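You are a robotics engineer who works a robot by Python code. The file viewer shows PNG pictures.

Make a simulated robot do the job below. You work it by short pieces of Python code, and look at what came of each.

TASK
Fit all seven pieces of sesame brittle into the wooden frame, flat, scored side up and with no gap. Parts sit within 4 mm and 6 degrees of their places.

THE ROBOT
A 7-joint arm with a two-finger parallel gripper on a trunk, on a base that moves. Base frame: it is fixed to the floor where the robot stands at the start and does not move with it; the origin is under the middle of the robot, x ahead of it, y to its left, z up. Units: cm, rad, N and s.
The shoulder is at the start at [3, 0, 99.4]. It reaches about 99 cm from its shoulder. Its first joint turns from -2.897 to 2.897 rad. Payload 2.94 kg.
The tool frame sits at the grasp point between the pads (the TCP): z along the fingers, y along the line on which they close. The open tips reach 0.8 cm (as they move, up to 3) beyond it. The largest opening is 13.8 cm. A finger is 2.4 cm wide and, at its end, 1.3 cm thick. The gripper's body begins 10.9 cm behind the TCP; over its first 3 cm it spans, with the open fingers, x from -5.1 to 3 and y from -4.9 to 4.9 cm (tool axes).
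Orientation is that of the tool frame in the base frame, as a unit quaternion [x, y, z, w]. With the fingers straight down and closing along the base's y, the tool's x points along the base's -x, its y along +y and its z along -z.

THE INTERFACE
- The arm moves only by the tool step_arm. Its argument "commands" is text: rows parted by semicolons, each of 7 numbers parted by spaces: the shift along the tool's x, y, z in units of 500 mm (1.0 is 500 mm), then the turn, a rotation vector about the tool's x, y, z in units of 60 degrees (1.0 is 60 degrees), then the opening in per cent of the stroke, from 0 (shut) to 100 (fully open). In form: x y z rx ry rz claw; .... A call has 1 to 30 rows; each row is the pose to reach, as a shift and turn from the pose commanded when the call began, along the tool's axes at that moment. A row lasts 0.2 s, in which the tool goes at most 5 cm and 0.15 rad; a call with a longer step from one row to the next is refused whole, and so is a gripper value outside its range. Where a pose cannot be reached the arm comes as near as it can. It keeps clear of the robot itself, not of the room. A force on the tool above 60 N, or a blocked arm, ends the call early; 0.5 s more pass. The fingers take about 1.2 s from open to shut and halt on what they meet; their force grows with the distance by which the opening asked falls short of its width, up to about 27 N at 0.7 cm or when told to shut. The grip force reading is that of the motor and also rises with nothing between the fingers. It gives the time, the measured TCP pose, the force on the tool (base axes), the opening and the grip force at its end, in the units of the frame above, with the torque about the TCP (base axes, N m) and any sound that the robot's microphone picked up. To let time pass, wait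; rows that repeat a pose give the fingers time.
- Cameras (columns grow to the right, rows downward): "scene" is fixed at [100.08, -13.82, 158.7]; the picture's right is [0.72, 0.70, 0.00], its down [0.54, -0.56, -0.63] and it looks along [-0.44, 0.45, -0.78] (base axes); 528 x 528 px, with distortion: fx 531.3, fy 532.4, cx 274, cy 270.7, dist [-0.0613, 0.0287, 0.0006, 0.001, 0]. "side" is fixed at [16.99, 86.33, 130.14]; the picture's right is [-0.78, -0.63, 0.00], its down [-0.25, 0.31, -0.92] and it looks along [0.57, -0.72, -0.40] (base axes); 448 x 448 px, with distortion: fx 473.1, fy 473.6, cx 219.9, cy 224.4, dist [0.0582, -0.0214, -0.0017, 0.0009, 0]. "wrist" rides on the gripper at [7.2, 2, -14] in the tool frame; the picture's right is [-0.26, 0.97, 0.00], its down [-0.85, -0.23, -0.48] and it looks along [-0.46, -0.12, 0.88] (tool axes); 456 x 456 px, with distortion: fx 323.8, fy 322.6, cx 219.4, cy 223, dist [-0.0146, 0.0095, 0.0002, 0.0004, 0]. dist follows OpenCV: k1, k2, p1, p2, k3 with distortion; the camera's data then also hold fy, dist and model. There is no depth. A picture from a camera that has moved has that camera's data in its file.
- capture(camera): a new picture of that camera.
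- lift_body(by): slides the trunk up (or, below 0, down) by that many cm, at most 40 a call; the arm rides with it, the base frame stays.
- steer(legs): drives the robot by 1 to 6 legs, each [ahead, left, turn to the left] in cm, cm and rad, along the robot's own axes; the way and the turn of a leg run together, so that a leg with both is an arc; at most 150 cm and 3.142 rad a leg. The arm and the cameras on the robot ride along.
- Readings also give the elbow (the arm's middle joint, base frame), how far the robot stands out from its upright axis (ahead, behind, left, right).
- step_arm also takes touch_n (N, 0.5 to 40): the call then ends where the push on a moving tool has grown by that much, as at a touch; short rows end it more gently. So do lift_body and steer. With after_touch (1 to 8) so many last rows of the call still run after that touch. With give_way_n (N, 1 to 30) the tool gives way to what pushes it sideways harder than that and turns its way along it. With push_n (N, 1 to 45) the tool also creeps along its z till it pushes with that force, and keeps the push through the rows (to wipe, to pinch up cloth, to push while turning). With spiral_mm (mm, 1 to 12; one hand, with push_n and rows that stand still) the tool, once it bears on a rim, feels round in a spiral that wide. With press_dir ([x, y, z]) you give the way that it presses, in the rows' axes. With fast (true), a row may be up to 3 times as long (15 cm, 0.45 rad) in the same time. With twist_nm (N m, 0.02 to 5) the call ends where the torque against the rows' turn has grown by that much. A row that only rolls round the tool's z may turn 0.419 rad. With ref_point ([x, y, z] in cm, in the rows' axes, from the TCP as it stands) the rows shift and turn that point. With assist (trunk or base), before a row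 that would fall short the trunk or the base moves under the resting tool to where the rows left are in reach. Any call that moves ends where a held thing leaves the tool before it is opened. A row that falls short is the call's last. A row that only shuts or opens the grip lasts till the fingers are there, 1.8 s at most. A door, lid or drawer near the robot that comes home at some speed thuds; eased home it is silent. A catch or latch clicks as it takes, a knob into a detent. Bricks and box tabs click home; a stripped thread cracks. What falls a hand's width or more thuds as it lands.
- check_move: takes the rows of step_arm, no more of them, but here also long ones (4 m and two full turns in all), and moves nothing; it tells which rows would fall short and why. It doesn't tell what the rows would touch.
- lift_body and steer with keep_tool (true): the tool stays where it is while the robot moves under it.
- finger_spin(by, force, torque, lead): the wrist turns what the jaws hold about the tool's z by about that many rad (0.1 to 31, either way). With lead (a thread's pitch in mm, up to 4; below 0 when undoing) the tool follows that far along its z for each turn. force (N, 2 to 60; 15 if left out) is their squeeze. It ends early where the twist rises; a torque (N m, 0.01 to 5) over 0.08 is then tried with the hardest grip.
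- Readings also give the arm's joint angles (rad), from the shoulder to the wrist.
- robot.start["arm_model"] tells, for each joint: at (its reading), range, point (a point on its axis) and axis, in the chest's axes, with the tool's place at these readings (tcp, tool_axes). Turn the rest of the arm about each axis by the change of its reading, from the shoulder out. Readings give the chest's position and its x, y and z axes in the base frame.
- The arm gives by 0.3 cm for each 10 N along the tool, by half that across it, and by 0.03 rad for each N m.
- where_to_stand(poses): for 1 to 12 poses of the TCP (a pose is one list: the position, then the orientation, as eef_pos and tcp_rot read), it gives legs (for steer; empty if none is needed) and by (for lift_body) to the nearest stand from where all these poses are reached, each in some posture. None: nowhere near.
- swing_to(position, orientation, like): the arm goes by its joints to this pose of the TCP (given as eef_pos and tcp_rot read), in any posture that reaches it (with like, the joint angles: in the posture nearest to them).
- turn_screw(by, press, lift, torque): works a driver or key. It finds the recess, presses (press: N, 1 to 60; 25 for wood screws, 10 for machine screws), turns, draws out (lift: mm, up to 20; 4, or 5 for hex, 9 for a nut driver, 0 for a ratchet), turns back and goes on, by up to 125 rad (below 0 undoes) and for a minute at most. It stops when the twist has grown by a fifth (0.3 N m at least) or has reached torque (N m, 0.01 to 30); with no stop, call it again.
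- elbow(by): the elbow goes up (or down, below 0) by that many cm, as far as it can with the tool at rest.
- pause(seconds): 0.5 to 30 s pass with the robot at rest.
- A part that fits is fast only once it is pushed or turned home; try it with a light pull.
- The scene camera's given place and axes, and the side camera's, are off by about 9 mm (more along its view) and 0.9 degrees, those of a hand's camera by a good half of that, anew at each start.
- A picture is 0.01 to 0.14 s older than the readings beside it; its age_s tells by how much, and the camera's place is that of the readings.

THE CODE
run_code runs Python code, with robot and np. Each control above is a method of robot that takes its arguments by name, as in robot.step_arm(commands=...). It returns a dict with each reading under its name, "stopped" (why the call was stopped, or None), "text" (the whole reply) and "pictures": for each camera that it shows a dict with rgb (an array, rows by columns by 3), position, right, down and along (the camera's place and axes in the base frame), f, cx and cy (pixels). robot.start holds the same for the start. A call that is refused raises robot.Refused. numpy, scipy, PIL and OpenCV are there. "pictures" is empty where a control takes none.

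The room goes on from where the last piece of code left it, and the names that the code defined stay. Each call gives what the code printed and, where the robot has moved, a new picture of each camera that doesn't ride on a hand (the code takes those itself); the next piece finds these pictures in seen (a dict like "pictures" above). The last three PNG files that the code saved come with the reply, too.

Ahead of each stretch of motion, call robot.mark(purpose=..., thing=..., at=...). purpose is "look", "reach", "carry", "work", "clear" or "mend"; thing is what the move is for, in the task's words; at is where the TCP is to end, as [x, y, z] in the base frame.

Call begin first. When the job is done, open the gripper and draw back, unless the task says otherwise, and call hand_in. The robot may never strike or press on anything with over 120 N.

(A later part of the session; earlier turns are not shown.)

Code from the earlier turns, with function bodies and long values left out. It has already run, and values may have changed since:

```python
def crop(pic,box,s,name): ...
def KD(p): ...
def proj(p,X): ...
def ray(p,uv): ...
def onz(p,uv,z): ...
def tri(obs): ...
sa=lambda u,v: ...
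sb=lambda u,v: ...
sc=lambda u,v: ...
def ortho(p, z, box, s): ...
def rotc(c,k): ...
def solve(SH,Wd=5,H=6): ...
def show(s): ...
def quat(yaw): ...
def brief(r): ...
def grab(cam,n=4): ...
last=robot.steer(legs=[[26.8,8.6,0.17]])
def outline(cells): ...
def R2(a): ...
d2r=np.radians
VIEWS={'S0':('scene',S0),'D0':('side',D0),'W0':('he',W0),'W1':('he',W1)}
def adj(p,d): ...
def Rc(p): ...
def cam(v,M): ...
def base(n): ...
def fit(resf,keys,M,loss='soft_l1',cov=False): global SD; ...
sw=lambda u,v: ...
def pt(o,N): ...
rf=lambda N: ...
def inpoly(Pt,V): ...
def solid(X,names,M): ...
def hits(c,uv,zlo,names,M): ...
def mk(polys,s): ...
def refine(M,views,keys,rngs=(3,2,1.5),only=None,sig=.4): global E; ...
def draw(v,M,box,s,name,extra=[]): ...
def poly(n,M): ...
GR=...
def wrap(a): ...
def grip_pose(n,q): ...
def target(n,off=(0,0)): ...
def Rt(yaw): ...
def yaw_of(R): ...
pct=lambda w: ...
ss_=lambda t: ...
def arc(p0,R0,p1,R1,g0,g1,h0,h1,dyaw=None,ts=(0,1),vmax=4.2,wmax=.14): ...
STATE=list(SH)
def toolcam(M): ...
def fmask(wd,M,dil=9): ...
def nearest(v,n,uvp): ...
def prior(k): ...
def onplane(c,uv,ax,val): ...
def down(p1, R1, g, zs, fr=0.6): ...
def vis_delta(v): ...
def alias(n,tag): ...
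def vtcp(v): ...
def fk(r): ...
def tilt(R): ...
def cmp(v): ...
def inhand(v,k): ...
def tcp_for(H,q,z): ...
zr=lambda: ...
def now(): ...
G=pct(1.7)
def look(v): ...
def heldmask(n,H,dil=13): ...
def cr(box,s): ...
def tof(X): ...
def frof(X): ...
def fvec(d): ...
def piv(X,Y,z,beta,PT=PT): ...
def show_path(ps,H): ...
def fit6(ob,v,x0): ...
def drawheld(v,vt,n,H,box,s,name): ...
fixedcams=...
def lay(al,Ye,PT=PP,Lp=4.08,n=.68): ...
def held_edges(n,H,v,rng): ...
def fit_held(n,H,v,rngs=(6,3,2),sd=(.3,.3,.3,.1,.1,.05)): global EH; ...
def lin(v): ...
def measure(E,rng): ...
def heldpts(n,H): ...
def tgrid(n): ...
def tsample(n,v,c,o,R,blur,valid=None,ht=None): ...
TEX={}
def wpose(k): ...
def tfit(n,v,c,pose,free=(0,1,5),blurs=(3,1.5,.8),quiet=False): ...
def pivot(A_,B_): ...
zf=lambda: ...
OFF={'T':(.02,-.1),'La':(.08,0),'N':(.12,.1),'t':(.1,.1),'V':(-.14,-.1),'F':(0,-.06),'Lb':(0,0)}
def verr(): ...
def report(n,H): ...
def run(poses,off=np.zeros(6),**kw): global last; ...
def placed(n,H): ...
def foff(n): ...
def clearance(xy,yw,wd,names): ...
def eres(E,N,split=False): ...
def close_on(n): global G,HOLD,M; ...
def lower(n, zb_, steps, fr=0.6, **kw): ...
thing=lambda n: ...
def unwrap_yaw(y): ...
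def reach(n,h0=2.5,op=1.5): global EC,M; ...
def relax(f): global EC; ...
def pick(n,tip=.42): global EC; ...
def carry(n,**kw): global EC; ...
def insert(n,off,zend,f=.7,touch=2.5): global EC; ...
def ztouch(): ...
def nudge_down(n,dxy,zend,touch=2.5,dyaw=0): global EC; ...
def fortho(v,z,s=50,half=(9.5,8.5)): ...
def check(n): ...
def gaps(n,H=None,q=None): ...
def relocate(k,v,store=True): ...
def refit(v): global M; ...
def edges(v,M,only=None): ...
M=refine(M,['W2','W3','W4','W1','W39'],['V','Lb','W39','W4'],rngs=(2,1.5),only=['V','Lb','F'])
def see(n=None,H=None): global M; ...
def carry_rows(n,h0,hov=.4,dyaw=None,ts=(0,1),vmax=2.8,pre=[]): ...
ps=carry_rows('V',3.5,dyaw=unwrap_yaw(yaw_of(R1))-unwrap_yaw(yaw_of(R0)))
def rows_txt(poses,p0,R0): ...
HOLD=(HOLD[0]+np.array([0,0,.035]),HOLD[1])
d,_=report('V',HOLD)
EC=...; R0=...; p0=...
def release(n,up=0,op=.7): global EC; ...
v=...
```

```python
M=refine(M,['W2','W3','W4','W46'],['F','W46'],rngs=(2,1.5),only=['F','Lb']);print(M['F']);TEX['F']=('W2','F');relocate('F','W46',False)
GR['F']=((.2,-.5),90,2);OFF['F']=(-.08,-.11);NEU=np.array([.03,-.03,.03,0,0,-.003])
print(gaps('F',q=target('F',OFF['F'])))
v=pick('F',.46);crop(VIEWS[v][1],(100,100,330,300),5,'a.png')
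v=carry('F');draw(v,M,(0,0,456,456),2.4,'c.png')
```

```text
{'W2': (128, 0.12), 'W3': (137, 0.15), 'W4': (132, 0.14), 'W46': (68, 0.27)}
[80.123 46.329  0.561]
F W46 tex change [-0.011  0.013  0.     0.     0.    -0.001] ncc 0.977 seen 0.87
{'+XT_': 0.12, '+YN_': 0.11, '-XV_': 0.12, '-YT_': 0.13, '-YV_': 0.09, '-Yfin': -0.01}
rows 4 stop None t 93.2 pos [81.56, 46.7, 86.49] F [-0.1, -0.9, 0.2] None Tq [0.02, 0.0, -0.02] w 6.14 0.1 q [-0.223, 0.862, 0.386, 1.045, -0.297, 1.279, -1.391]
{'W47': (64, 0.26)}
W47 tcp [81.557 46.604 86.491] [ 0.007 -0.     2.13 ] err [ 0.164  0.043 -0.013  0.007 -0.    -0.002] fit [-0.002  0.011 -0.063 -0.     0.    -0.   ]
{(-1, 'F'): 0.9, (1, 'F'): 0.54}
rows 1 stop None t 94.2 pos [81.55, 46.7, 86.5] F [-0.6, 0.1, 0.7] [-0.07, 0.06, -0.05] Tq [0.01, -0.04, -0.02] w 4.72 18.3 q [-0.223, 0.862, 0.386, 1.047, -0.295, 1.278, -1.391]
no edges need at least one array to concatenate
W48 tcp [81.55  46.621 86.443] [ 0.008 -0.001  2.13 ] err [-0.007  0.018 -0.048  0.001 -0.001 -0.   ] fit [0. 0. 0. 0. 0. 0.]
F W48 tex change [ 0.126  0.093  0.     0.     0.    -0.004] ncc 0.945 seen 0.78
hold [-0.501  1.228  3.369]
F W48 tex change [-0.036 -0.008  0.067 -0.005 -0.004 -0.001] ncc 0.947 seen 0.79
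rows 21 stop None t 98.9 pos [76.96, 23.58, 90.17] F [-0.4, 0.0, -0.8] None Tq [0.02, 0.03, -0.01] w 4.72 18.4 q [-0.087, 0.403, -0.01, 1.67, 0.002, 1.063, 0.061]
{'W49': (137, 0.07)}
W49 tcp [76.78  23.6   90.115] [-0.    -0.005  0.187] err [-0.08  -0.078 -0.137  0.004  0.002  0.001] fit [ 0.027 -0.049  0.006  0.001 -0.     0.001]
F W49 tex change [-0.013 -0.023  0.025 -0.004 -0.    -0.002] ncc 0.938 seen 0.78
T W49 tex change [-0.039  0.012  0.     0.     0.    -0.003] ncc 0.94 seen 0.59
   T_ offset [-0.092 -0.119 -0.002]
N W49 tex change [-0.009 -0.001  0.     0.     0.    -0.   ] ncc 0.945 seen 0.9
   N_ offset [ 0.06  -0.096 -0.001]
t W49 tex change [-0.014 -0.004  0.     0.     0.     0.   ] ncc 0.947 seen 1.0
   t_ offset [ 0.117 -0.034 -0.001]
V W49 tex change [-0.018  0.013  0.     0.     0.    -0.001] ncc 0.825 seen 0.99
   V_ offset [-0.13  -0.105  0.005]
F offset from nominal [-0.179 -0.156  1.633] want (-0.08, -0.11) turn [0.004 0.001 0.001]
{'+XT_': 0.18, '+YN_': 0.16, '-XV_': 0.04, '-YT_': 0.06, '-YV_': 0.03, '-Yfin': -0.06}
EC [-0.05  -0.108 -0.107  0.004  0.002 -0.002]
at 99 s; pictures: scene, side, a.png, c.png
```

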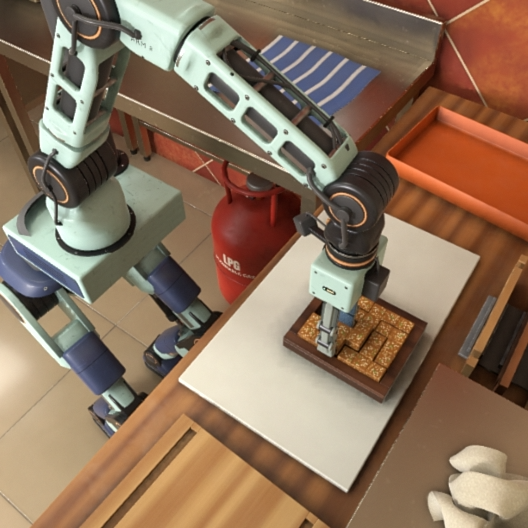

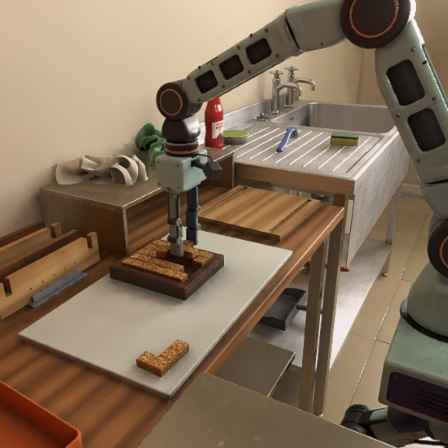

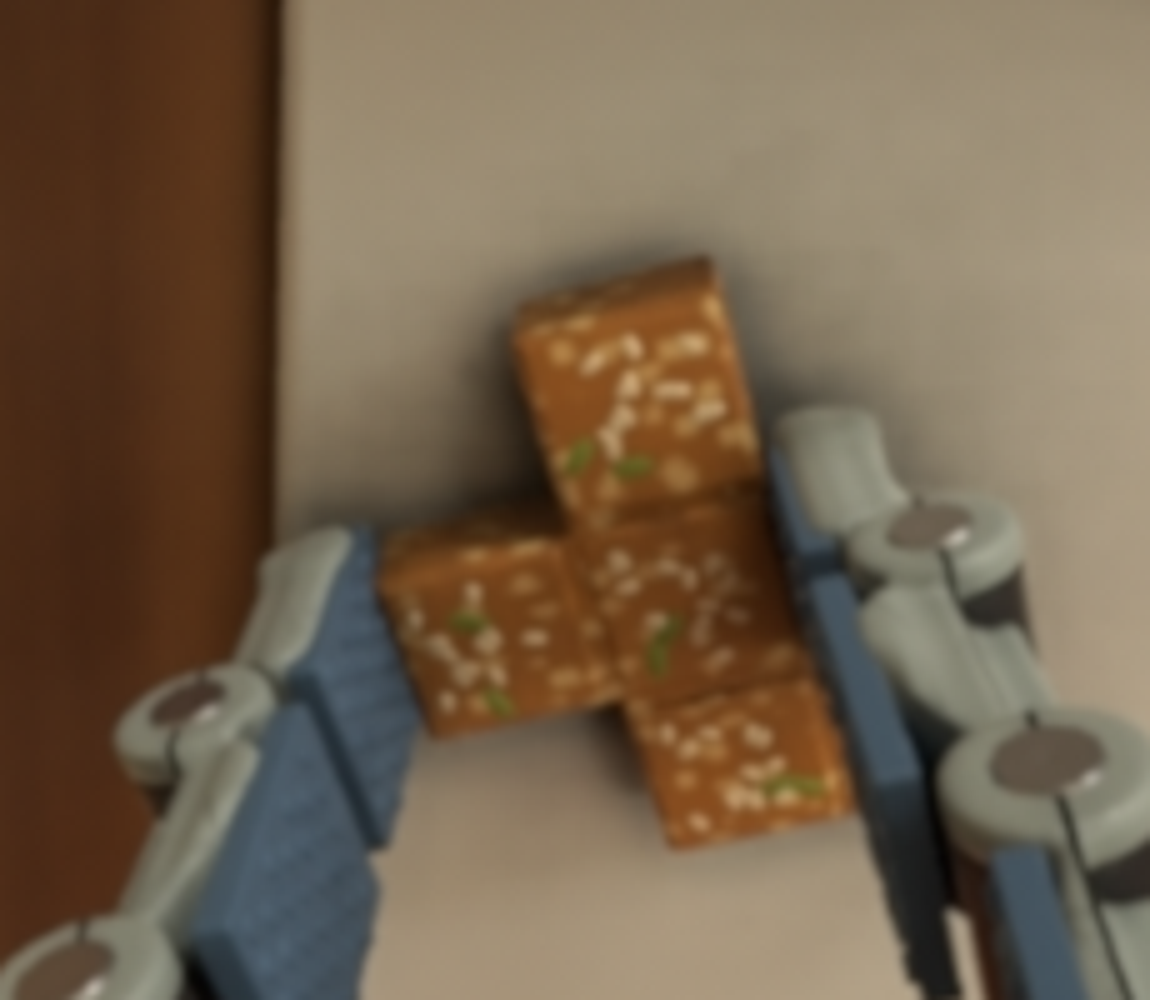

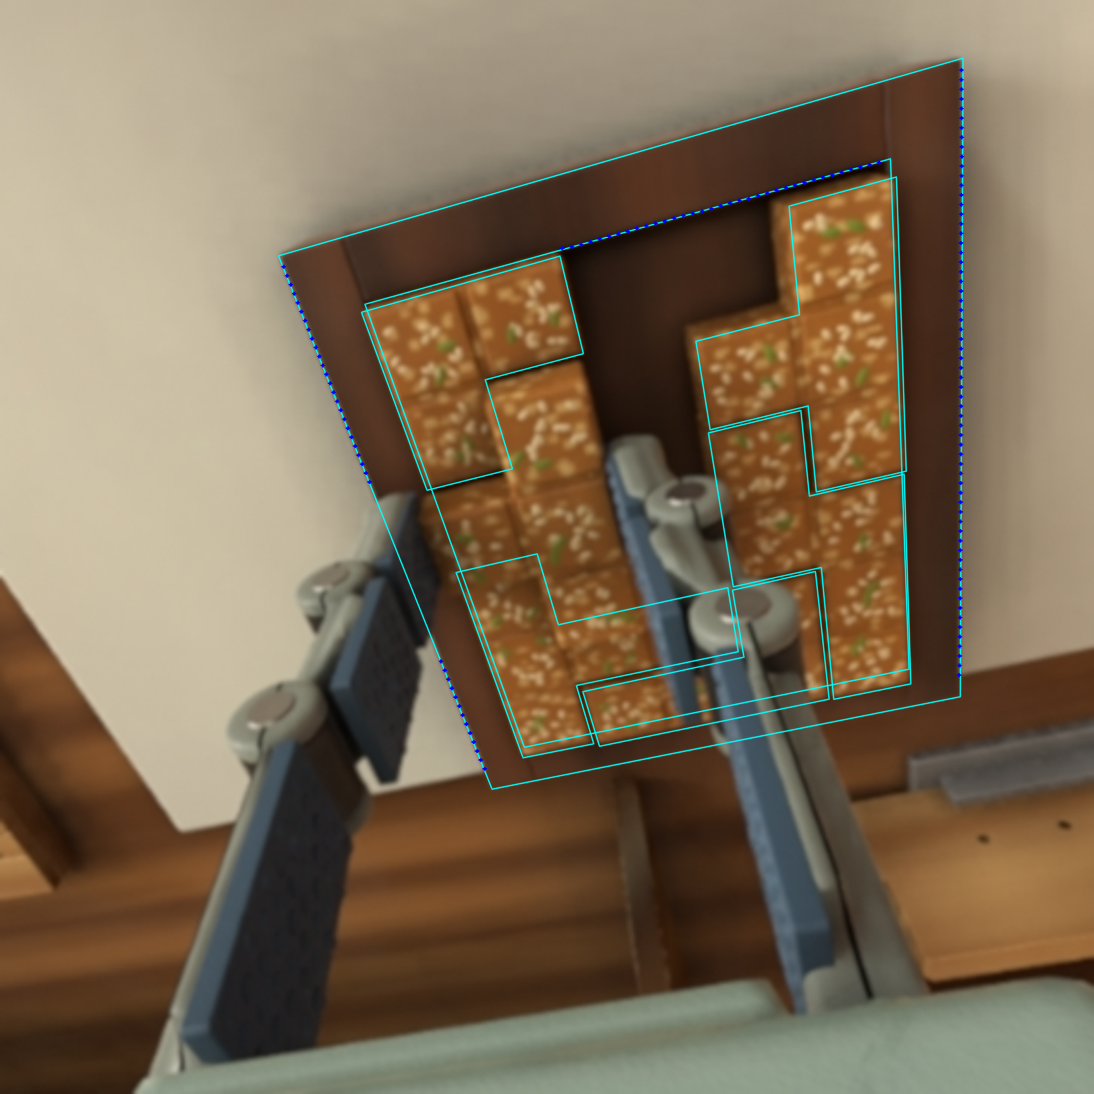

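```python
HOLD=(HOLD[0]+np.array([-.01,-.015,.02]),HOLD[1])
v=nudge_down('F',(.065,.08),.85)
```

```text
F offset from nominal [-0.169 -0.171  1.613] want (-0.08, -0.11) turn [0.004 0.001 0.001]
rows 5 stop stopped in row 5: the force on the tool changed by as much as was asked; the commanded pose now lies on the row's line, as far along as the tool got t 100.5 pos [76.91, 23.62, 89.43] F [0.7, -0.3, -0.2] None Tq [-0.03, 0.0, -0.01] w 4.72 17.8 q [-0.091, 0.41, -0.01, 1.681, 0.002, 1.045, 0.065]
{'W50': (137, 0.08)}
W50 tcp [76.705 23.799 89.444] [-0.002 -0.005  0.188] err [-0.124  0.108  0.091 -0.002 -0.001  0.001] fit [ 0.05   0.015  0.017 -0.002  0.001 -0.001]
F W50 tex change [-0.003 -0.008  0.006 -0.004 -0.    -0.002] ncc 0.938 seen 0.78
T W50 tex change [0.013 0.009 0.    0.    0.    0.001] ncc 0.947 seen 0.72
   T_ offset [-0.078 -0.112 -0.001]
N W50 tex change [-0.014  0.046  0.     0.     0.     0.002] ncc 0.943 seen 0.87
   N_ offset [ 0.056 -0.047  0.001]
t W50 tex change [-0.003  0.002  0.     0.     0.     0.001] ncc 0.946 seen 1.0
   t_ offset [ 0.115 -0.031 -0.   ]
V W50 tex change [-0.028 -0.003  0.     0.     0.    -0.001] ncc 0.831 seen 0.99
   V_ offset [-0.159 -0.103  0.004]
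F offset from nominal [-0.206  0.032  0.939] want (-0.08, -0.11) turn [0.002 0.001 0.002]
{'+XT_': 0.22, '+YN_': 0.02, '-XV_': 0.05, '-YT_': 0.24, '-YV_': 0.22, '-Yfin': 0.13}
EC [-0.174  0.     0.03   0.002  0.001 -0.001]
at 101 s; pictures: scene, side
```

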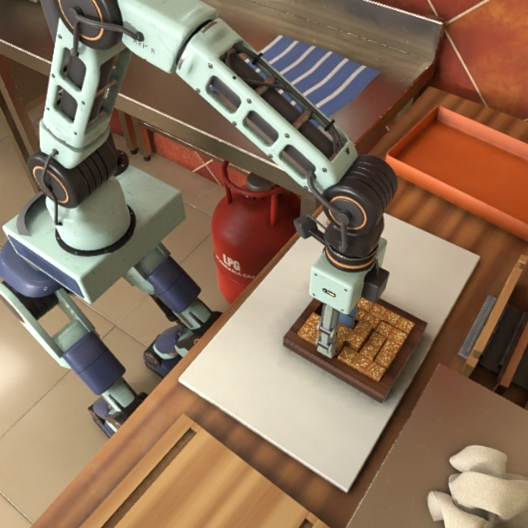

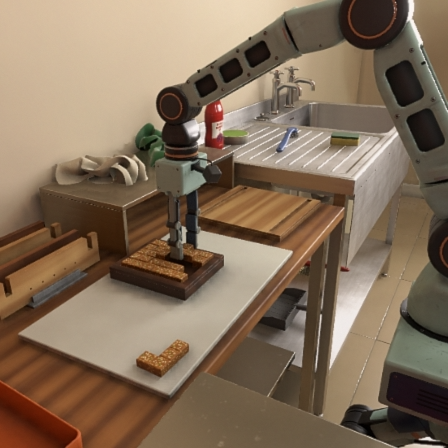

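```python
print(ztouch())
v=nudge_down('F',(.2,0),ztouch()+.08)
draw(v,M,(100,10,420,340),3.4,'c.png')
```

```text
0.3508753433190298
F offset from nominal [-0.206  0.032  0.939] want (-0.08, -0.11) turn [0.002 0.001 0.002]
rows 5 stop stopped in row 4: the force on the tool changed by as much as was asked; the commanded pose now lies on the row's line, as far along as the tool got t 101.8 pos [77.16, 23.68, 89.4] F [0.3, -0.4, 1.0] None Tq [-0.03, 0.01, 0.04] w 4.72 18.6 q [-0.089, 0.417, -0.01, 1.67, 0.0, 1.049, 0.065]
{'W51': (140, 0.09)}
W51 tcp [76.973 23.801 89.426] [-0.002 -0.006  0.188] err [ 0.071 -0.034  0.491  0.    -0.    -0.   ] fit [ 0.012 -0.158  0.08  -0.001  0.001 -0.001]
F W51 tex change [-0.001 -0.008  0.002 -0.004  0.    -0.002] ncc 0.939 seen 0.78
T W51 tex change [0.01  0.002 0.    0.    0.    0.003] ncc 0.945 seen 0.67
   T_ offset [-0.068 -0.112  0.002]
N W51 tex change [ 0.    -0.003  0.     0.     0.    -0.001] ncc 0.946 seen 0.89
   N_ offset [ 0.055 -0.05   0.   ]
t W51 tex change [-0.002 -0.001  0.     0.     0.    -0.001] ncc 0.945 seen 1.0
   t_ offset [ 0.113 -0.032 -0.001]
V W51 tex change [ 0.23   0.033  0.     0.     0.    -0.003] ncc 0.834 seen 1.0
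   V_ offset [ 0.073 -0.112  0.001]
F offset from nominal [ 0.059 -0.014  0.922] want (-0.08, -0.11) turn [0.002 0.001 0.001]
{'+XT_': -0.03, '+YN_': 0.06, '-XV_': 0.09, '-YT_': 0.2, '-YV_': 0.19, '-Yfin': 0.08}
EC [-0.103 -0.034  0.03   0.002  0.001 -0.002]
at 102 s; pictures: scene, side, c.png
```

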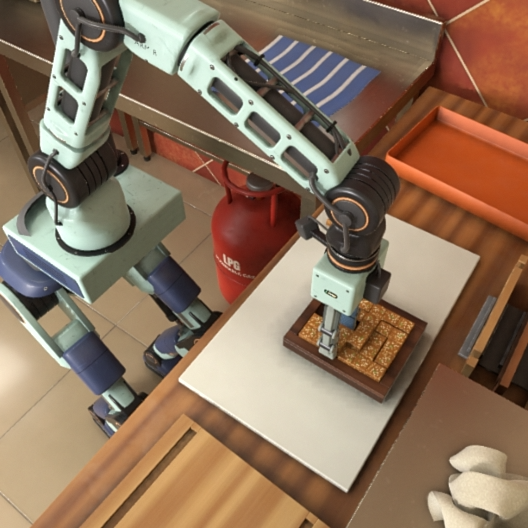

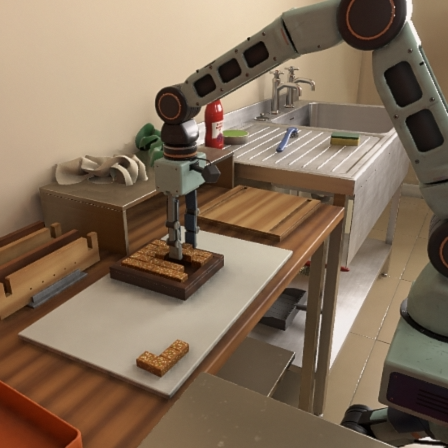

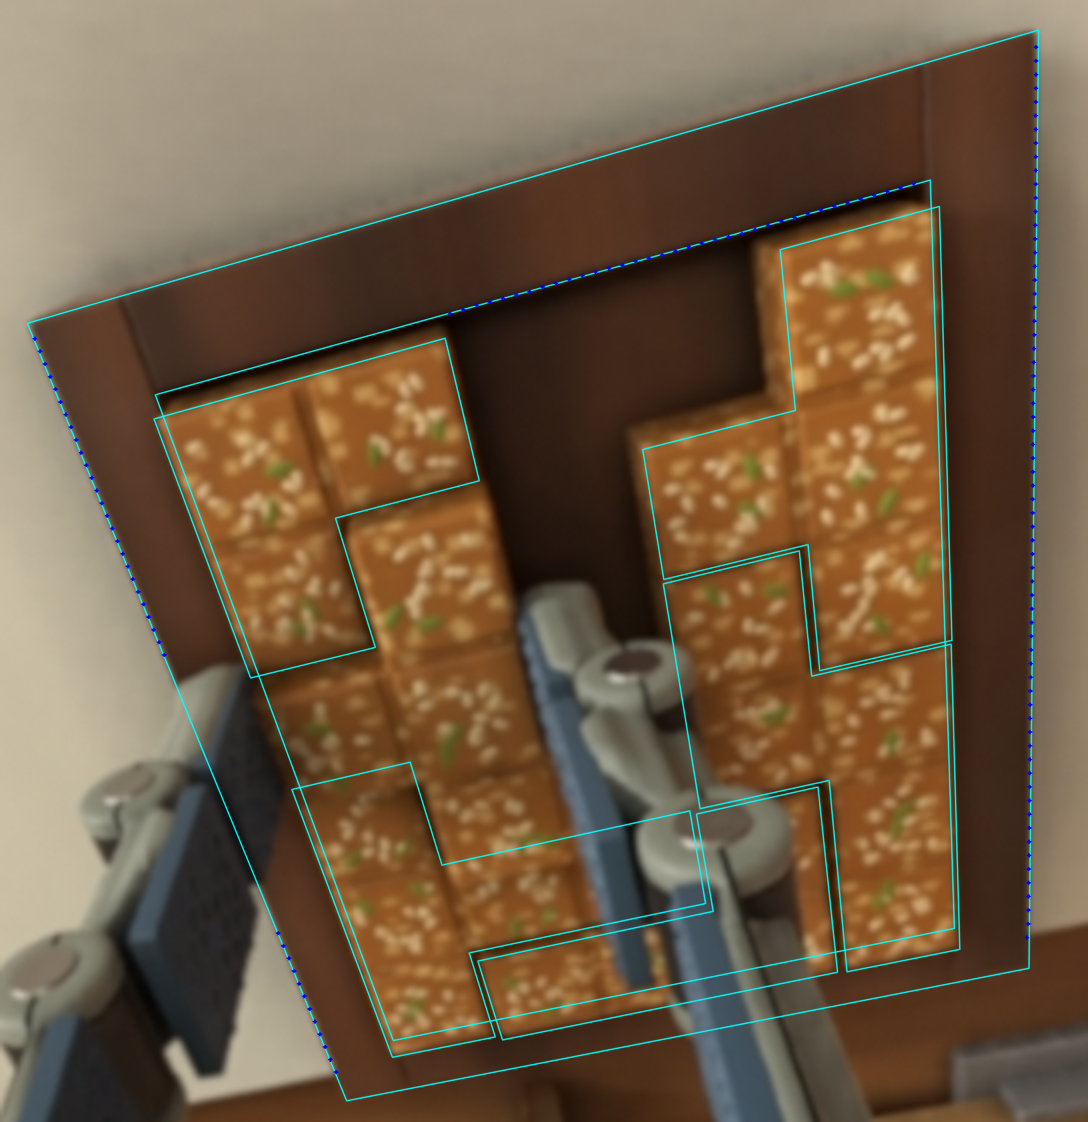

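```python
p0,R0=now();run([(p0+fvec([-.06,.04,.05]),R0,G)]);v=check('F');EC=EC+verr()
g_=gaps('F',HOLD)
if g_['-Yfin']>.06:
    placed('F',HOLD);p0,R0=now();GO=pct(5.5)
    robot.mark(purpose='clear',thing=thing('F'),at=[float(q) for q in p0])
    run([(p0,R0,GO)]);v=see();EC=EC+verr()
    for k in STATE:
        if '_' in k:relocate(k,v)
    tfit('F',v,cam(v,M),wpose('F_'),range(6));fixedcams(11)
    draw(v,M,(100,10,420,340),3.4,'c.png');draw('D11',M,(105,225,230,305),9,'a.png')
```

```text
rows 1 stop None t 102.0 pos [77.15, 23.68, 89.4] F [0.2, -1.0, 1.1] None Tq [-0.07, 0.0, 0.02] w 4.72 18.1 q [-0.089, 0.417, -0.01, 1.67, 0.0, 1.049, 0.065]
{'W52': (140, 0.1)}
W52 tcp [76.971 23.799 89.425] [-0.002 -0.006  0.188] err [ 0.065 -0.031 -0.051 -0.    -0.     0.   ] fit [ 0.009 -0.161  0.08  -0.001  0.001 -0.001]
F W52 tex change [-0.002 -0.008  0.005 -0.004 -0.    -0.002] ncc 0.938 seen 0.78
T W52 tex change [-0.    -0.001  0.     0.     0.     0.   ] ncc 0.945 seen 0.67
   T_ offset [-0.068 -0.113  0.002]
N W52 tex change [-0.001  0.     0.     0.     0.     0.   ] ncc 0.946 seen 0.89
   N_ offset [ 0.055 -0.05   0.001]
t W52 tex change [-0.001 -0.     0.     0.     0.     0.   ] ncc 0.945 seen 1.0
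   t_ offset [ 0.113 -0.032 -0.001]
V W52 tex change [-0.002 -0.002  0.     0.     0.    -0.   ] ncc 0.833 seen 1.0
   V_ offset [ 0.071 -0.114  0.001]
F offset from nominal [ 0.057 -0.017  0.921] want (-0.08, -0.11) turn [0.002 0.001 0.002]
{'+XT_': -0.03, '+YN_': 0.06, '-XV_': 0.09, '-YT_': 0.2, '-YV_': 0.19, '-Yfin': 0.08}
rows 1 stop None t 102.6 pos [77.15, 23.68, 89.39] F [0.0, 0.1, 0.4] [0.05, -0.18, 0.11] Tq [0.01, 0.0, -0.04] w 5.52 0.0 q [-0.091, 0.417, -0.01, 1.67, 0.0, 1.049, 0.065]
{'W53': (143, 0.08)}
W53 tcp [76.963 23.799 89.422] [-0.002 -0.006  0.188] err [-0.008  0.001 -0.003 -0.     0.     0.   ] fit [ 0.014 -0.159  0.084 -0.001  0.001 -0.001]
T W53 tex change [ 0.003  0.002  0.     0.     0.    -0.001] ncc 0.954 seen 0.85
   T_ offset [-0.065 -0.111  0.001]
N W53 tex change [-0.001 -0.001  0.     0.     0.    -0.   ] ncc 0.946 seen 0.77
   N_ offset [ 0.053 -0.051  0.   ]
t W53 tex change [-0.001 -0.001  0.     0.     0.    -0.   ] ncc 0.942 seen 1.0
   t_ offset [ 0.112 -0.033 -0.001]
V W53 tex change [-0.003 -0.006  0.     0.     0.    -0.002] ncc 0.845 seen 1.0
   V_ offset [ 0.067 -0.119 -0.002]
F W53 tex change [-0.02  -0.043  0.     0.     0.    -0.008] ncc 0.915 seen 0.84
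   F_ offset [ 0.029 -0.056 -0.006]
F W53 tex change [ 0.066 -0.003 -0.128 -0.001 -0.013  0.   ] ncc 0.918 seen 0.84
at 103 s; pictures: scene, side, c.png, a.png
```

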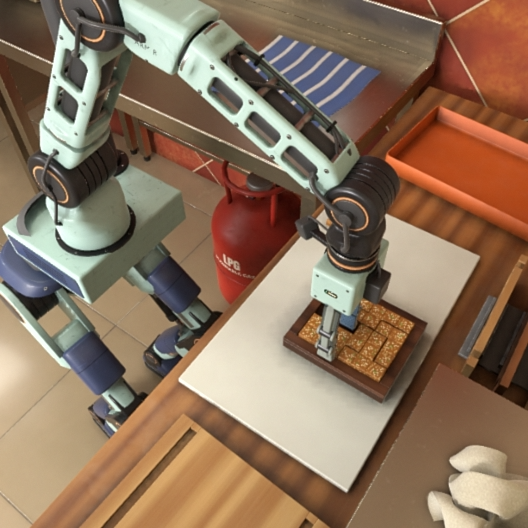

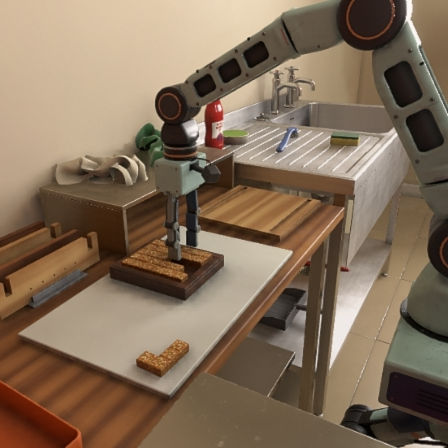

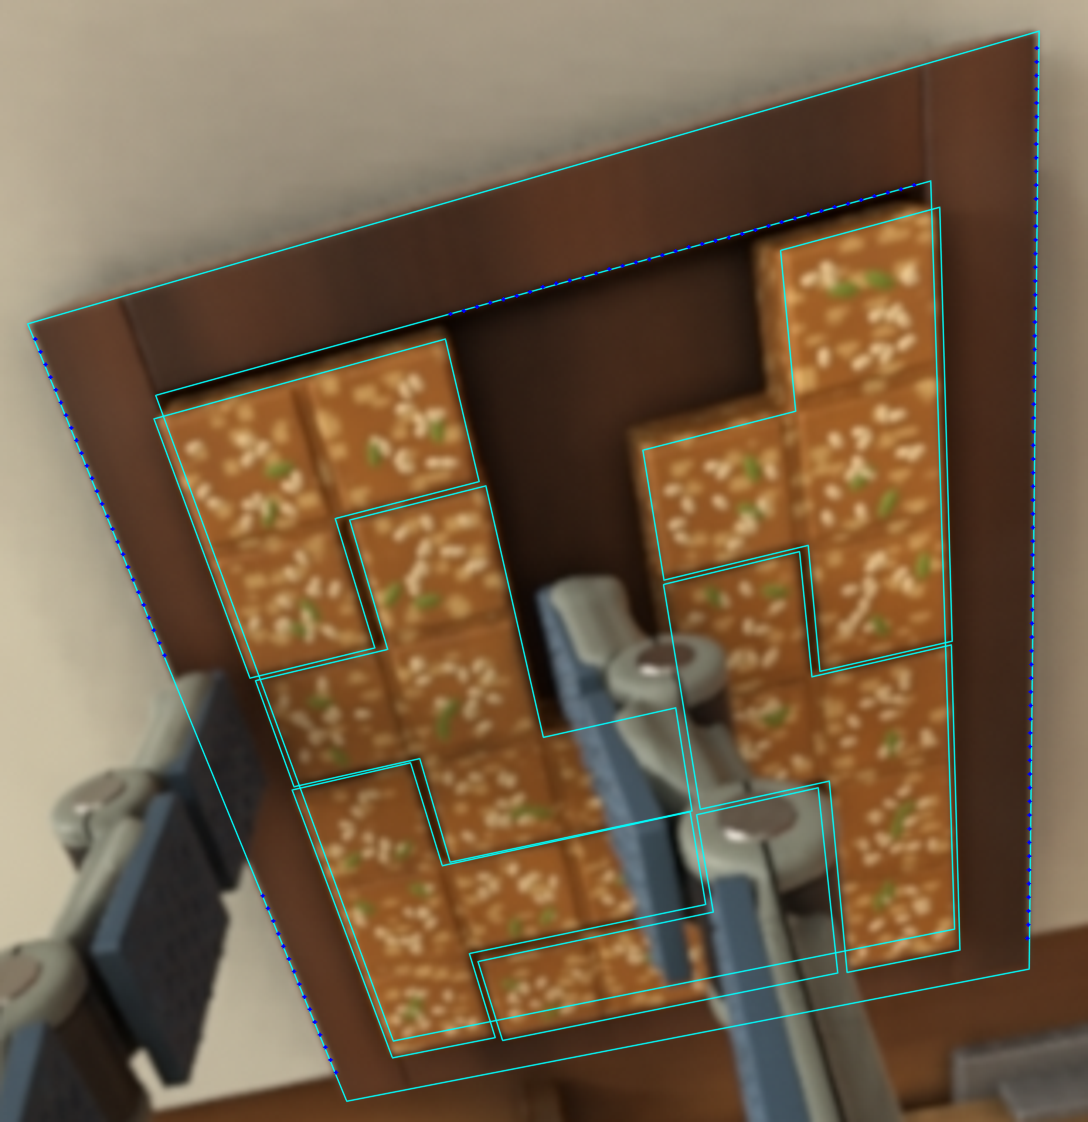

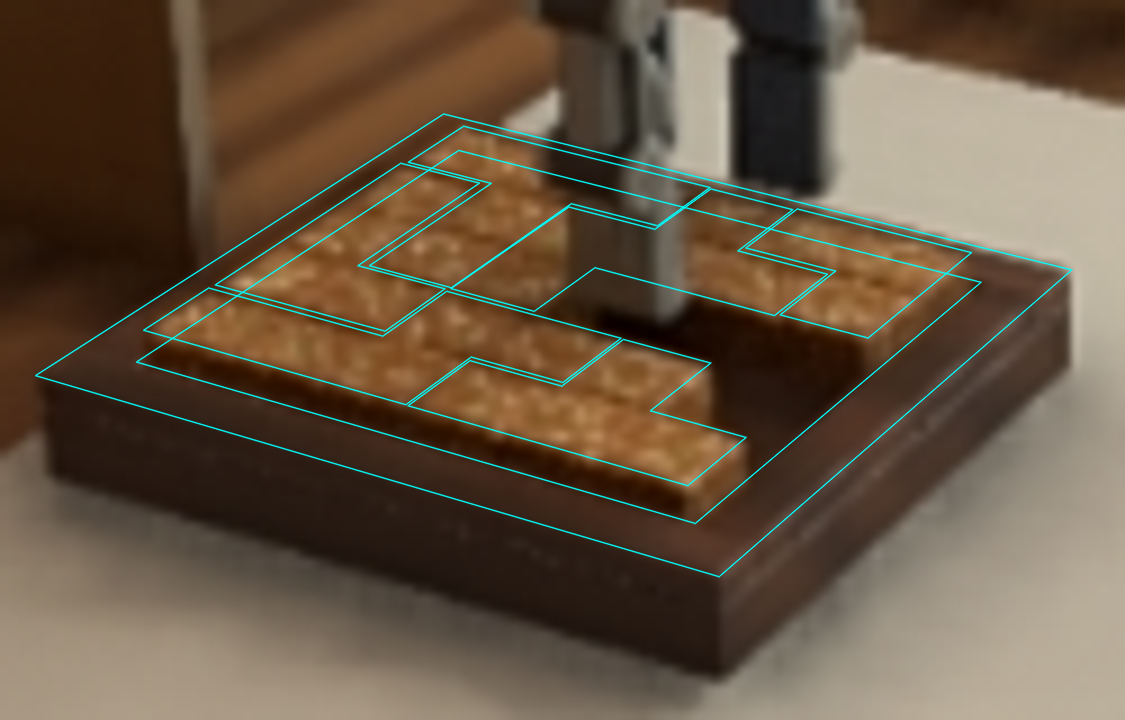

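```python
p0,R0=now();print(tof(p0),gaps('Lb',q=target('Lb',(0,0))));g=pct(6.6)
robot.mark(purpose='work',thing='N-shaped and small T-shaped pieces of sesame brittle',at=[float(q) for q in p0+fvec([-.4,.4,-.6])])
run([(p0+fvec([-.15,0,-.3]),R0,pct(6.0)),(p0+fvec([-.35,.05,-.6]),R0,g)]+[(p0+fvec([-.4,y,-.6]),R0,g) for y in(.15,.25,.32,.38,.44,.5)],touch_n=2.5)
v=see()
for k in STATE:
    if '_' in k:relocate(k,v)
print(tof(now()[0]),gaps('Lb',q=target('Lb',(0,0))))
draw(v,M,(100,10,420,340),3.4,'c.png')
```

```text
[[-1.675 -3.62   3.668]] {'+XF_': 0.14, '+Xt_': 0.21, '+YN_': 0.05, '+Yt_': 0.07, '-Xfin': 0.1, '-YF_': 0.13, '-YV_': 0.22}
rows 8 stop None t 104.6 pos [76.62, 24.19, 88.87] F [0.7, -0.9, 0.3] None Tq [-0.03, -0.02, -0.02] w 6.58 0.0 q [-0.099, 0.414, -0.009, 1.693, -0.002, 1.03, 0.077]
{'W54': (142, 0.07)}
W54 tcp [76.498 24.214 88.862] [-0.002 -0.005  0.187] err [ 0.02  -0.004  0.04  -0.     0.    -0.001] fit [ 0.036 -0.07  -0.018  0.     0.001  0.   ]
T W54 tex change [ 0.003 -0.007  0.     0.     0.    -0.001] ncc 0.951 seen 0.95
   T_ offset [-0.063 -0.119 -0.001]
t W54 tex change [-0.058  0.094  0.     0.     0.    -0.001] ncc 0.939 seen 0.98
   t_ offset [ 0.071  0.071 -0.002]
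V W54 tex change [ 0.005  0.002  0.     0.     0.    -0.   ] ncc 0.845 seen 1.0
   V_ offset [ 0.072 -0.118 -0.002]
F W54 tex change [ 0.002 -0.002  0.     0.     0.    -0.   ] ncc 0.914 seen 0.94
   F_ offset [ 0.031 -0.058 -0.006]
[[-2.056 -3.128  3.108]] {'+XF_': 0.14, '+Xt_': 0.17, '+YN_': 0.05, '+Yt_': 0.17, '-Xfin': 0.1, '-YF_': 0.13, '-YV_': 0.21}
at 105 s; pictures: scene, side, c.png
```

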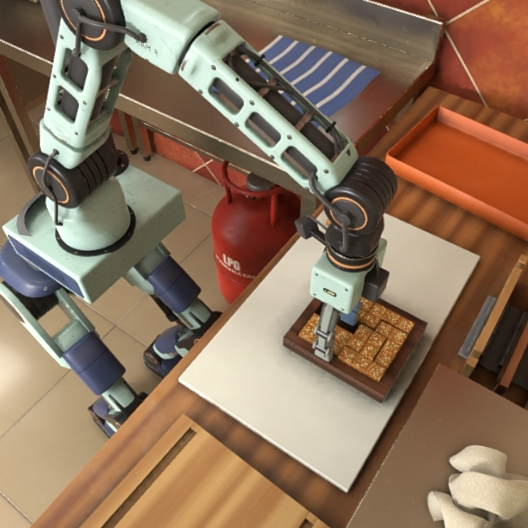

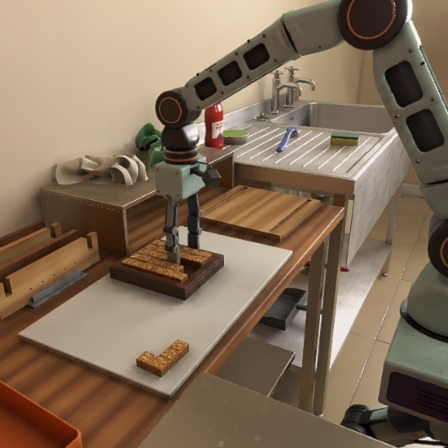

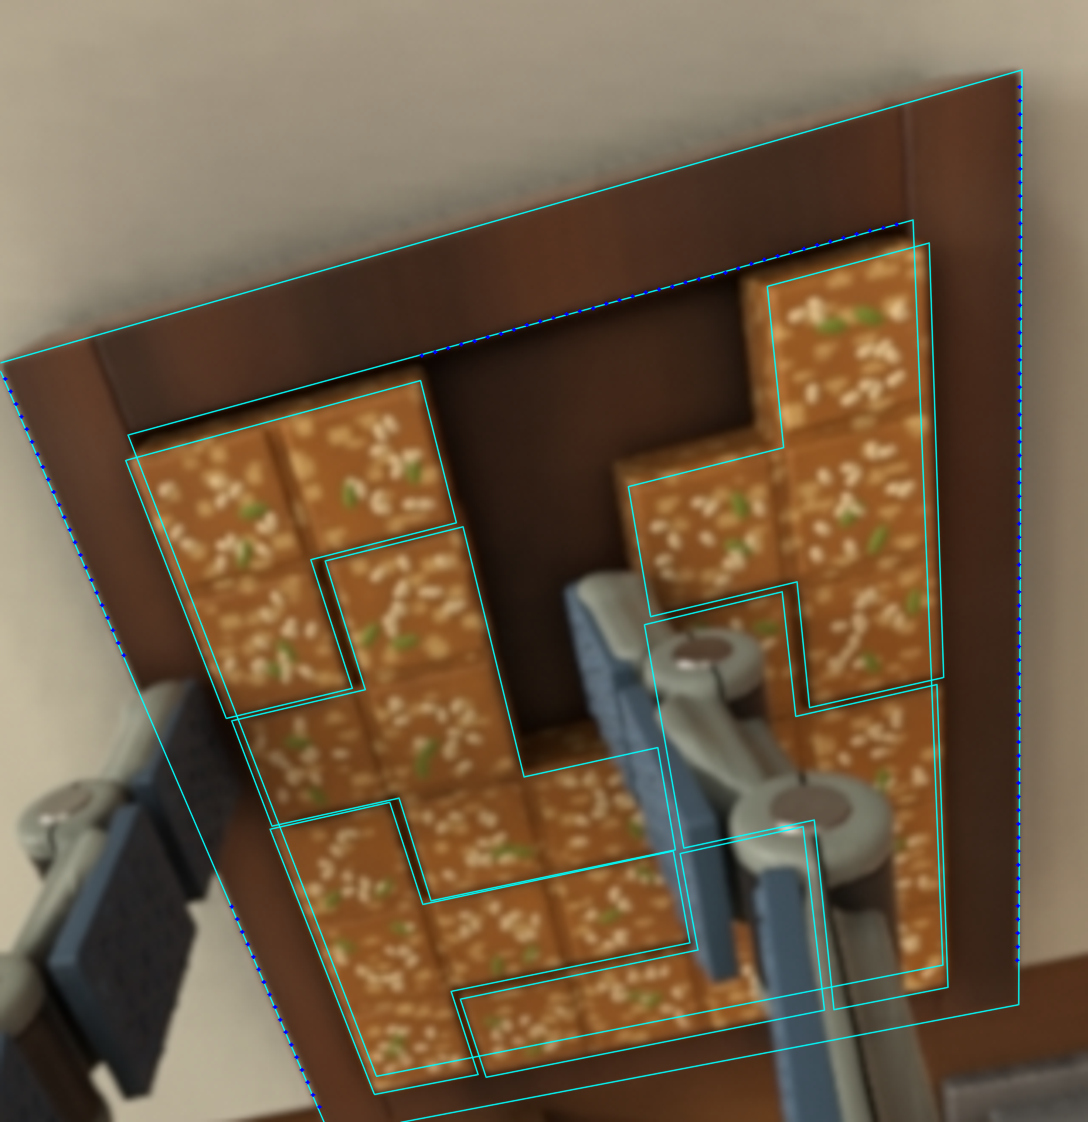

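```python
EC=EC+verr();p0,R0=now()
robot.mark(purpose='clear',thing=thing('F'),at=[float(q) for q in p0+[0,0,2.4]])
run([(p0+fvec([0,-.15,.25]),R0,pct(6.1)),(p0+fvec([0,-.2,1.1]),R0,pct(6.1)),(p0+fvec([0,-.2,2.4]),R0,pct(6.1))])
v=see();EC=EC+verr()
for k in STATE:
    if '_' in k:relocate(k,v)
print(gaps('Lb',q=target('Lb',(0,0))))
GR['Lb']=((1.17,0),-90,1)
v=reach('Lb',h0=4);draw(v,M,(0,0,456,456),2.4,'c.png');fixedcams(12)
for k in STATE:
    if '_' in k:relocate(k,'S12',False)
draw('S12',M,(275,265,435,410),7,'a.png')
```

```text
rows 3 stop None t 105.7 pos [76.71, 23.98, 91.21] F [-1.2, 0.1, -1.0] None Tq [-0.01, -0.01, -0.04] w 6.06 0.0 q [-0.098, 0.387, -0.009, 1.66, -0.002, 1.089, 0.073]
{'W55': (119, 0.08)}
W55 tcp [76.522 24.109 91.24 ] [-0.002 -0.005  0.188] err [-0.013  0.092 -0.022  0.     0.     0.001] fit [ 0.082 -0.066 -0.003 -0.     0.001 -0.   ]
T W55 tex change [-0.009  0.002  0.     0.     0.     0.001] ncc 0.951 seen 0.93
   T_ offset [-0.071 -0.116  0.   ]
t W55 tex change [-0.022 -0.001  0.     0.     0.     0.   ] ncc 0.945 seen 1.0
   t_ offset [ 0.05   0.073 -0.002]
V W55 tex change [-0.005 -0.004  0.     0.     0.     0.   ] ncc 0.855 seen 1.0
   V_ offset [ 0.067 -0.121 -0.002]
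F W55 tex change [-0.006 -0.003  0.     0.     0.     0.   ] ncc 0.889 seen 0.9
   F_ offset [ 0.024 -0.059 -0.006]
{'+XF_': 0.13, '+Xt_': 0.14, '+YN_': 0.05, '+Yt_': 0.17, '-Xfin': 0.1, '-YF_': 0.13, '-YV_': 0.22}
rows 15 stop None t 109.3 pos [58.87, 46.62, 88.37] F [-0.4, -0.5, -1.7] None Tq [-0.01, -0.05, -0.04] w 3.74 0.0 q [-0.75, 0.34, -0.072, 1.822, 0.03, 0.976, 2.292]
{'W56': (82, 0.19)}
W56 tcp [58.836 46.701 88.387] [ 0.006 -0.003 -1.455] err [ 0.159  0.131 -0.013  0.006 -0.003 -0.003] fit [-0.018 -0.067 -0.138  0.001  0.     0.001]
{'W56': (87, 0.21)}
[58.312 49.372  0.117] EC [ 0.119  0.155 -0.02   0.008 -0.001 -0.004]
T S12 tex change [ 0.076  0.019  0.     0.     0.    -0.   ] ncc 0.891 seen 1.0
   T_ offset [ 0.007 -0.111  0.   ]
La S12 tex change [ 0.054  0.025  0.     0.     0.    -0.002] ncc 0.886 seen 1.0
   La_ offset [ 0.091 -0.102  0.004]
N S12 tex change [ 0.01   0.11   0.     0.     0.    -0.015] ncc 0.832 seen 1.0
   N_ offset [ 0.083  0.055 -0.014]
t S12 tex change [0.038 0.025 0.    0.    0.    0.001] ncc 0.835 seen 1.0
   t_ offset [ 0.092  0.091 -0.001]
V S12 tex change [0.039 0.009 0.    0.    0.    0.003] ncc 0.775 seen 1.0
   V_ offset [ 0.107 -0.119  0.002]
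F S12 tex change [0.054 0.023 0.    0.    0.    0.001] ncc 0.845 seen 1.0
   F_ offset [ 0.081 -0.047 -0.006]
at 109 s; pictures: scene, side, c.png, a.png
```

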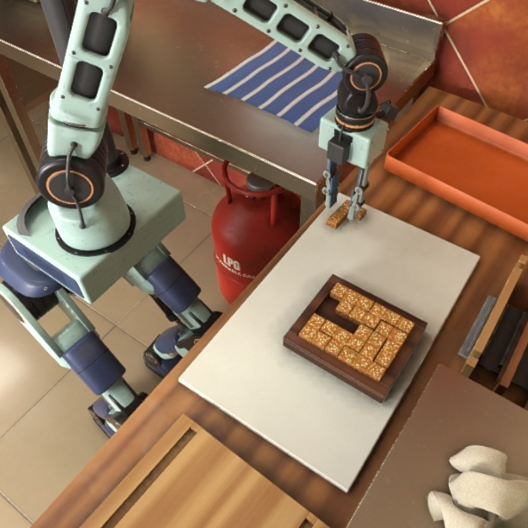

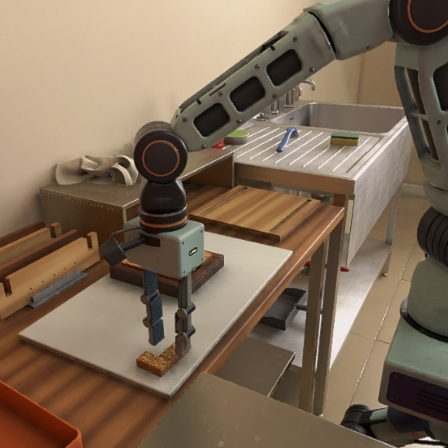

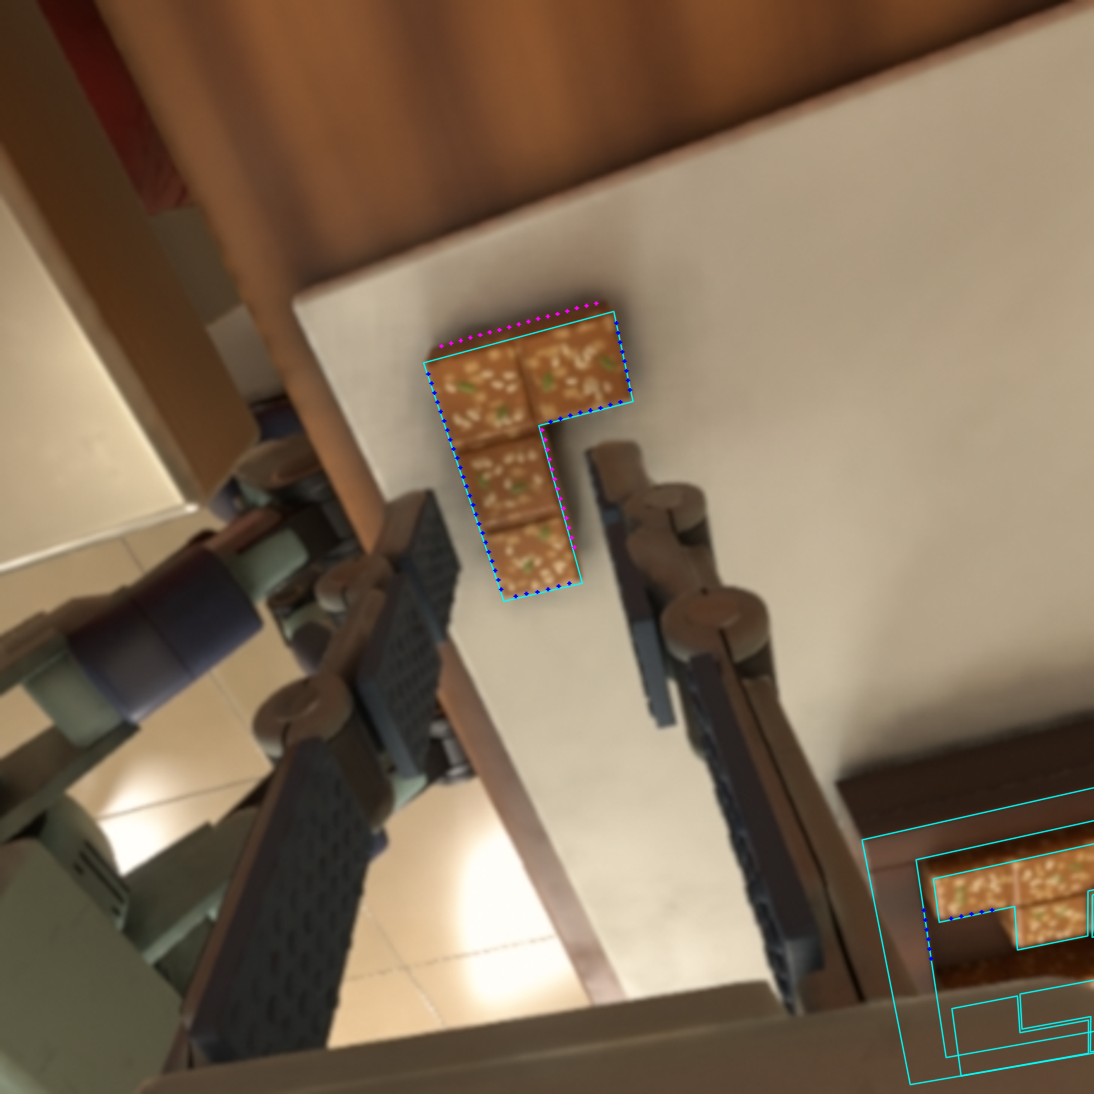

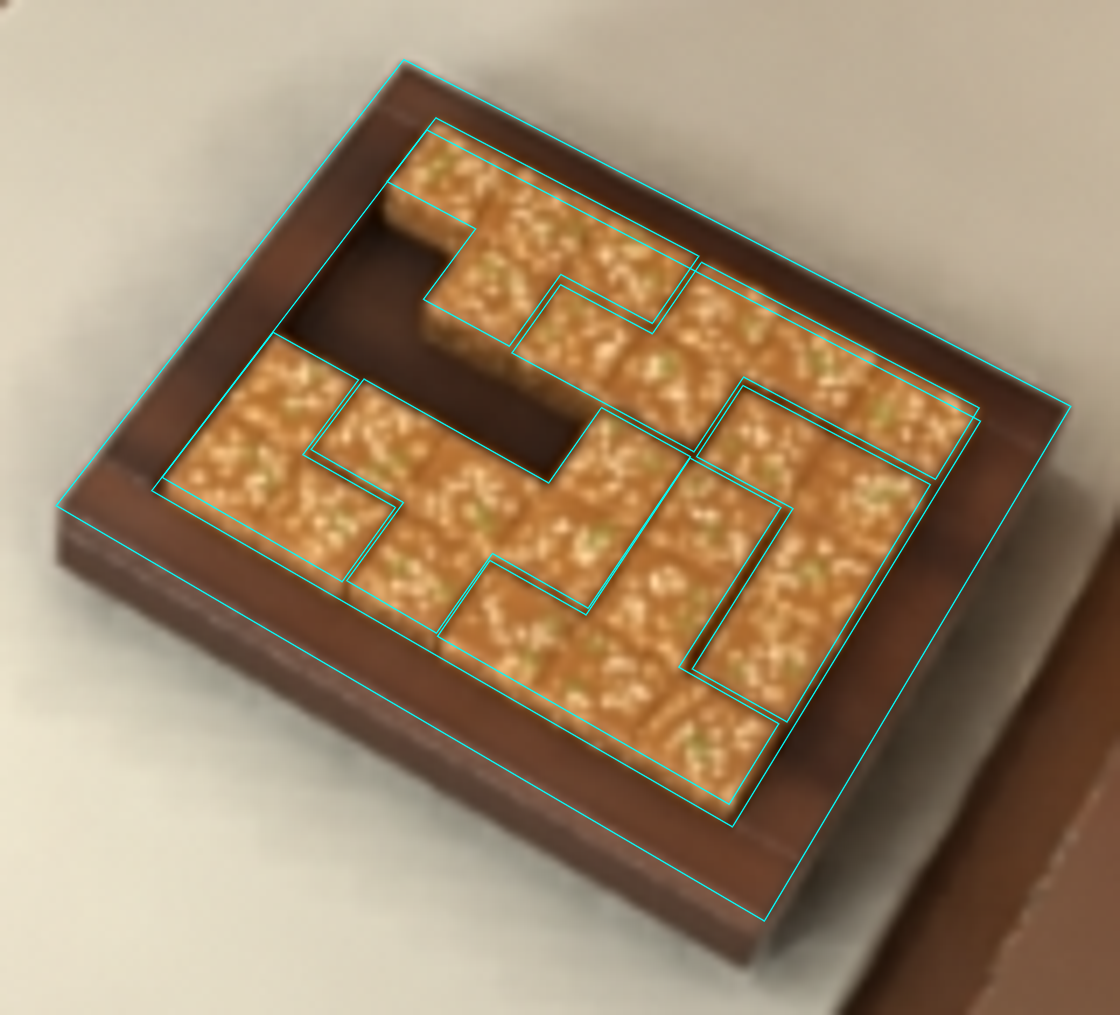

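```python
relocate('N_','S12');M['N_']=M['N_']-[.04,.024,0];OFF['Lb']=(.03,.02);print(gaps('Lb',q=target('Lb',OFF['Lb'])))
NEU=np.array([0,.02,.03,0,0,-.003])
v=pick('Lb',.42);crop(VIEWS[v][1],(100,100,330,300),5,'a.png')
H6=tfit('Lb',v,toolcam(M),HOLD,range(6))
p1,R1=tcp_for(HOLD,target('Lb',OFF['Lb']),zf()+.9)
robot.mark(purpose='carry',thing=thing('Lb'),at=[float(q) for q in p1])
p0,R0=now();run([(p0+[0,0,z],R0,G) for z in(.4,1.2,2.3,3.2)])
v=see('Lb',HOLD);EC=EC+verr();Hn=tfit('Lb',v,toolcam(M),HOLD,range(6))
if (Hn[1]*H6[1].inv()).magnitude()<.02 and np.linalg.norm(Hn[0]-H6[0])<.1:
    p0,R0=now();NEU=np.array([-.08,0,.03,0,0,-.002])
    run(carry_rows('Lb',3,dyaw=unwrap_yaw(yaw_of(R1))-unwrap_yaw(yaw_of(R0))),off=relax(1))
    v=check('Lb');EC=EC+verr();print(EC)
draw(v,M,(0,0,456,456),2.4,'c.png')
```

```text
N S12 tex change [ 0.01   0.11   0.     0.     0.    -0.015] ncc 0.832 seen 1.0
   N_ offset [ 0.083  0.055 -0.014]
{'+XF_': 0.1, '+Xt_': 0.11, '+YN_': 0.15, '+Yt_': 0.15, '-Xfin': 0.13, '-YF_': 0.15, '-YV_': 0.24}
rows 4 stop None t 110.4 pos [58.66, 46.5, 86.51] F [0.9, 0.7, -0.2] None Tq [0.0, 0.01, 0.01] w 3.74 0.0 q [-0.752, 0.36, -0.07, 1.854, 0.031, 0.925, 2.292]
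{'W57': (76, 0.3)}
W57 tcp [58.544 46.619 86.489] [ 0.006 -0.002 -1.454] err [-0.094  0.034  0.025  0.006 -0.002  0.001] fit [-0.014 -0.013  0.06   0.     0.001  0.   ]
{(-1, 'Lb'): 0.82, (1, 'Lb'): 0.38}
rows 1 stop None t 110.9 pos [58.64, 46.49, 86.52] F [-0.8, -0.2, -1.4] [0.11, 0.05, -0.01] Tq [0.04, 0.0, 0.0] w 2.33 15.7 q [-0.75, 0.363, -0.07, 1.848, 0.033, 0.932, 2.292]
{'W58': (1, 0.02)}
W58 tcp [58.542 46.558 86.556] [ 0.003  0.001 -1.454] err [-0.002 -0.061  0.067 -0.003  0.003 -0.   ] fit [ 0.012 -0.001 -0.006 -0.     0.    -0.   ]
Lb W58 tex change [-0.092 -0.114  0.     0.     0.    -0.003] ncc 0.973 seen 0.92
hold [2.711 0.004 3.493]
Lb W58 tex change [ 0.032  0.007 -0.075  0.     0.001  0.   ] ncc 0.976 seen 0.92
Lb W58 tex change [ 0.032  0.007 -0.075  0.     0.001  0.   ] ncc 0.976 seen 0.92
rows 4 stop None t 112.2 pos [58.71, 46.28, 89.74] F [0.2, 0.2, -0.5] None Tq [0.05, -0.01, 0.01] w 2.33 18.0 q [-0.752, 0.318, -0.073, 1.812, 0.028, 1.014, 2.293]
{'W59': (7, 0.07)}
W59 tcp [58.49  46.482 89.735] [ 0.001  0.002 -1.453] err [-0.052 -0.076 -0.021 -0.001  0.     0.001] fit [-0.021  0.003  0.009  0.    -0.     0.   ]
Lb W59 tex change [ 0.034  0.007 -0.081  0.001  0.002  0.   ] ncc 0.973 seen 0.92
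Traceback (most recent call last):
  File "code62", line 12, in <module>
    run(carry_rows('Lb',3,dyaw=unwrap_yaw(yaw_of(R1))-unwrap_yaw(yaw_of(R0))),off=relax(1))
        ~~~~~~~~~~^^^^^^^^^^^^^^^^^^^^^^^^^^^^^^^^^^^^^^^^^^^^^^^^^^^^^^^^^^^
  File "code52", line 14, in carry_rows
    ps+=arc(ps[-1][0],R0,p1+[0,0,1.0],R1,G,G,h0+(2 if abs(dyaw)>2.8 else 0),2.2,dyaw=dyaw,ts=ts,vmax=vmax,wmax=.146)
            ~~^^^^
IndexError: list index out of range
at 112 s; pictures: scene, side, a.png
```

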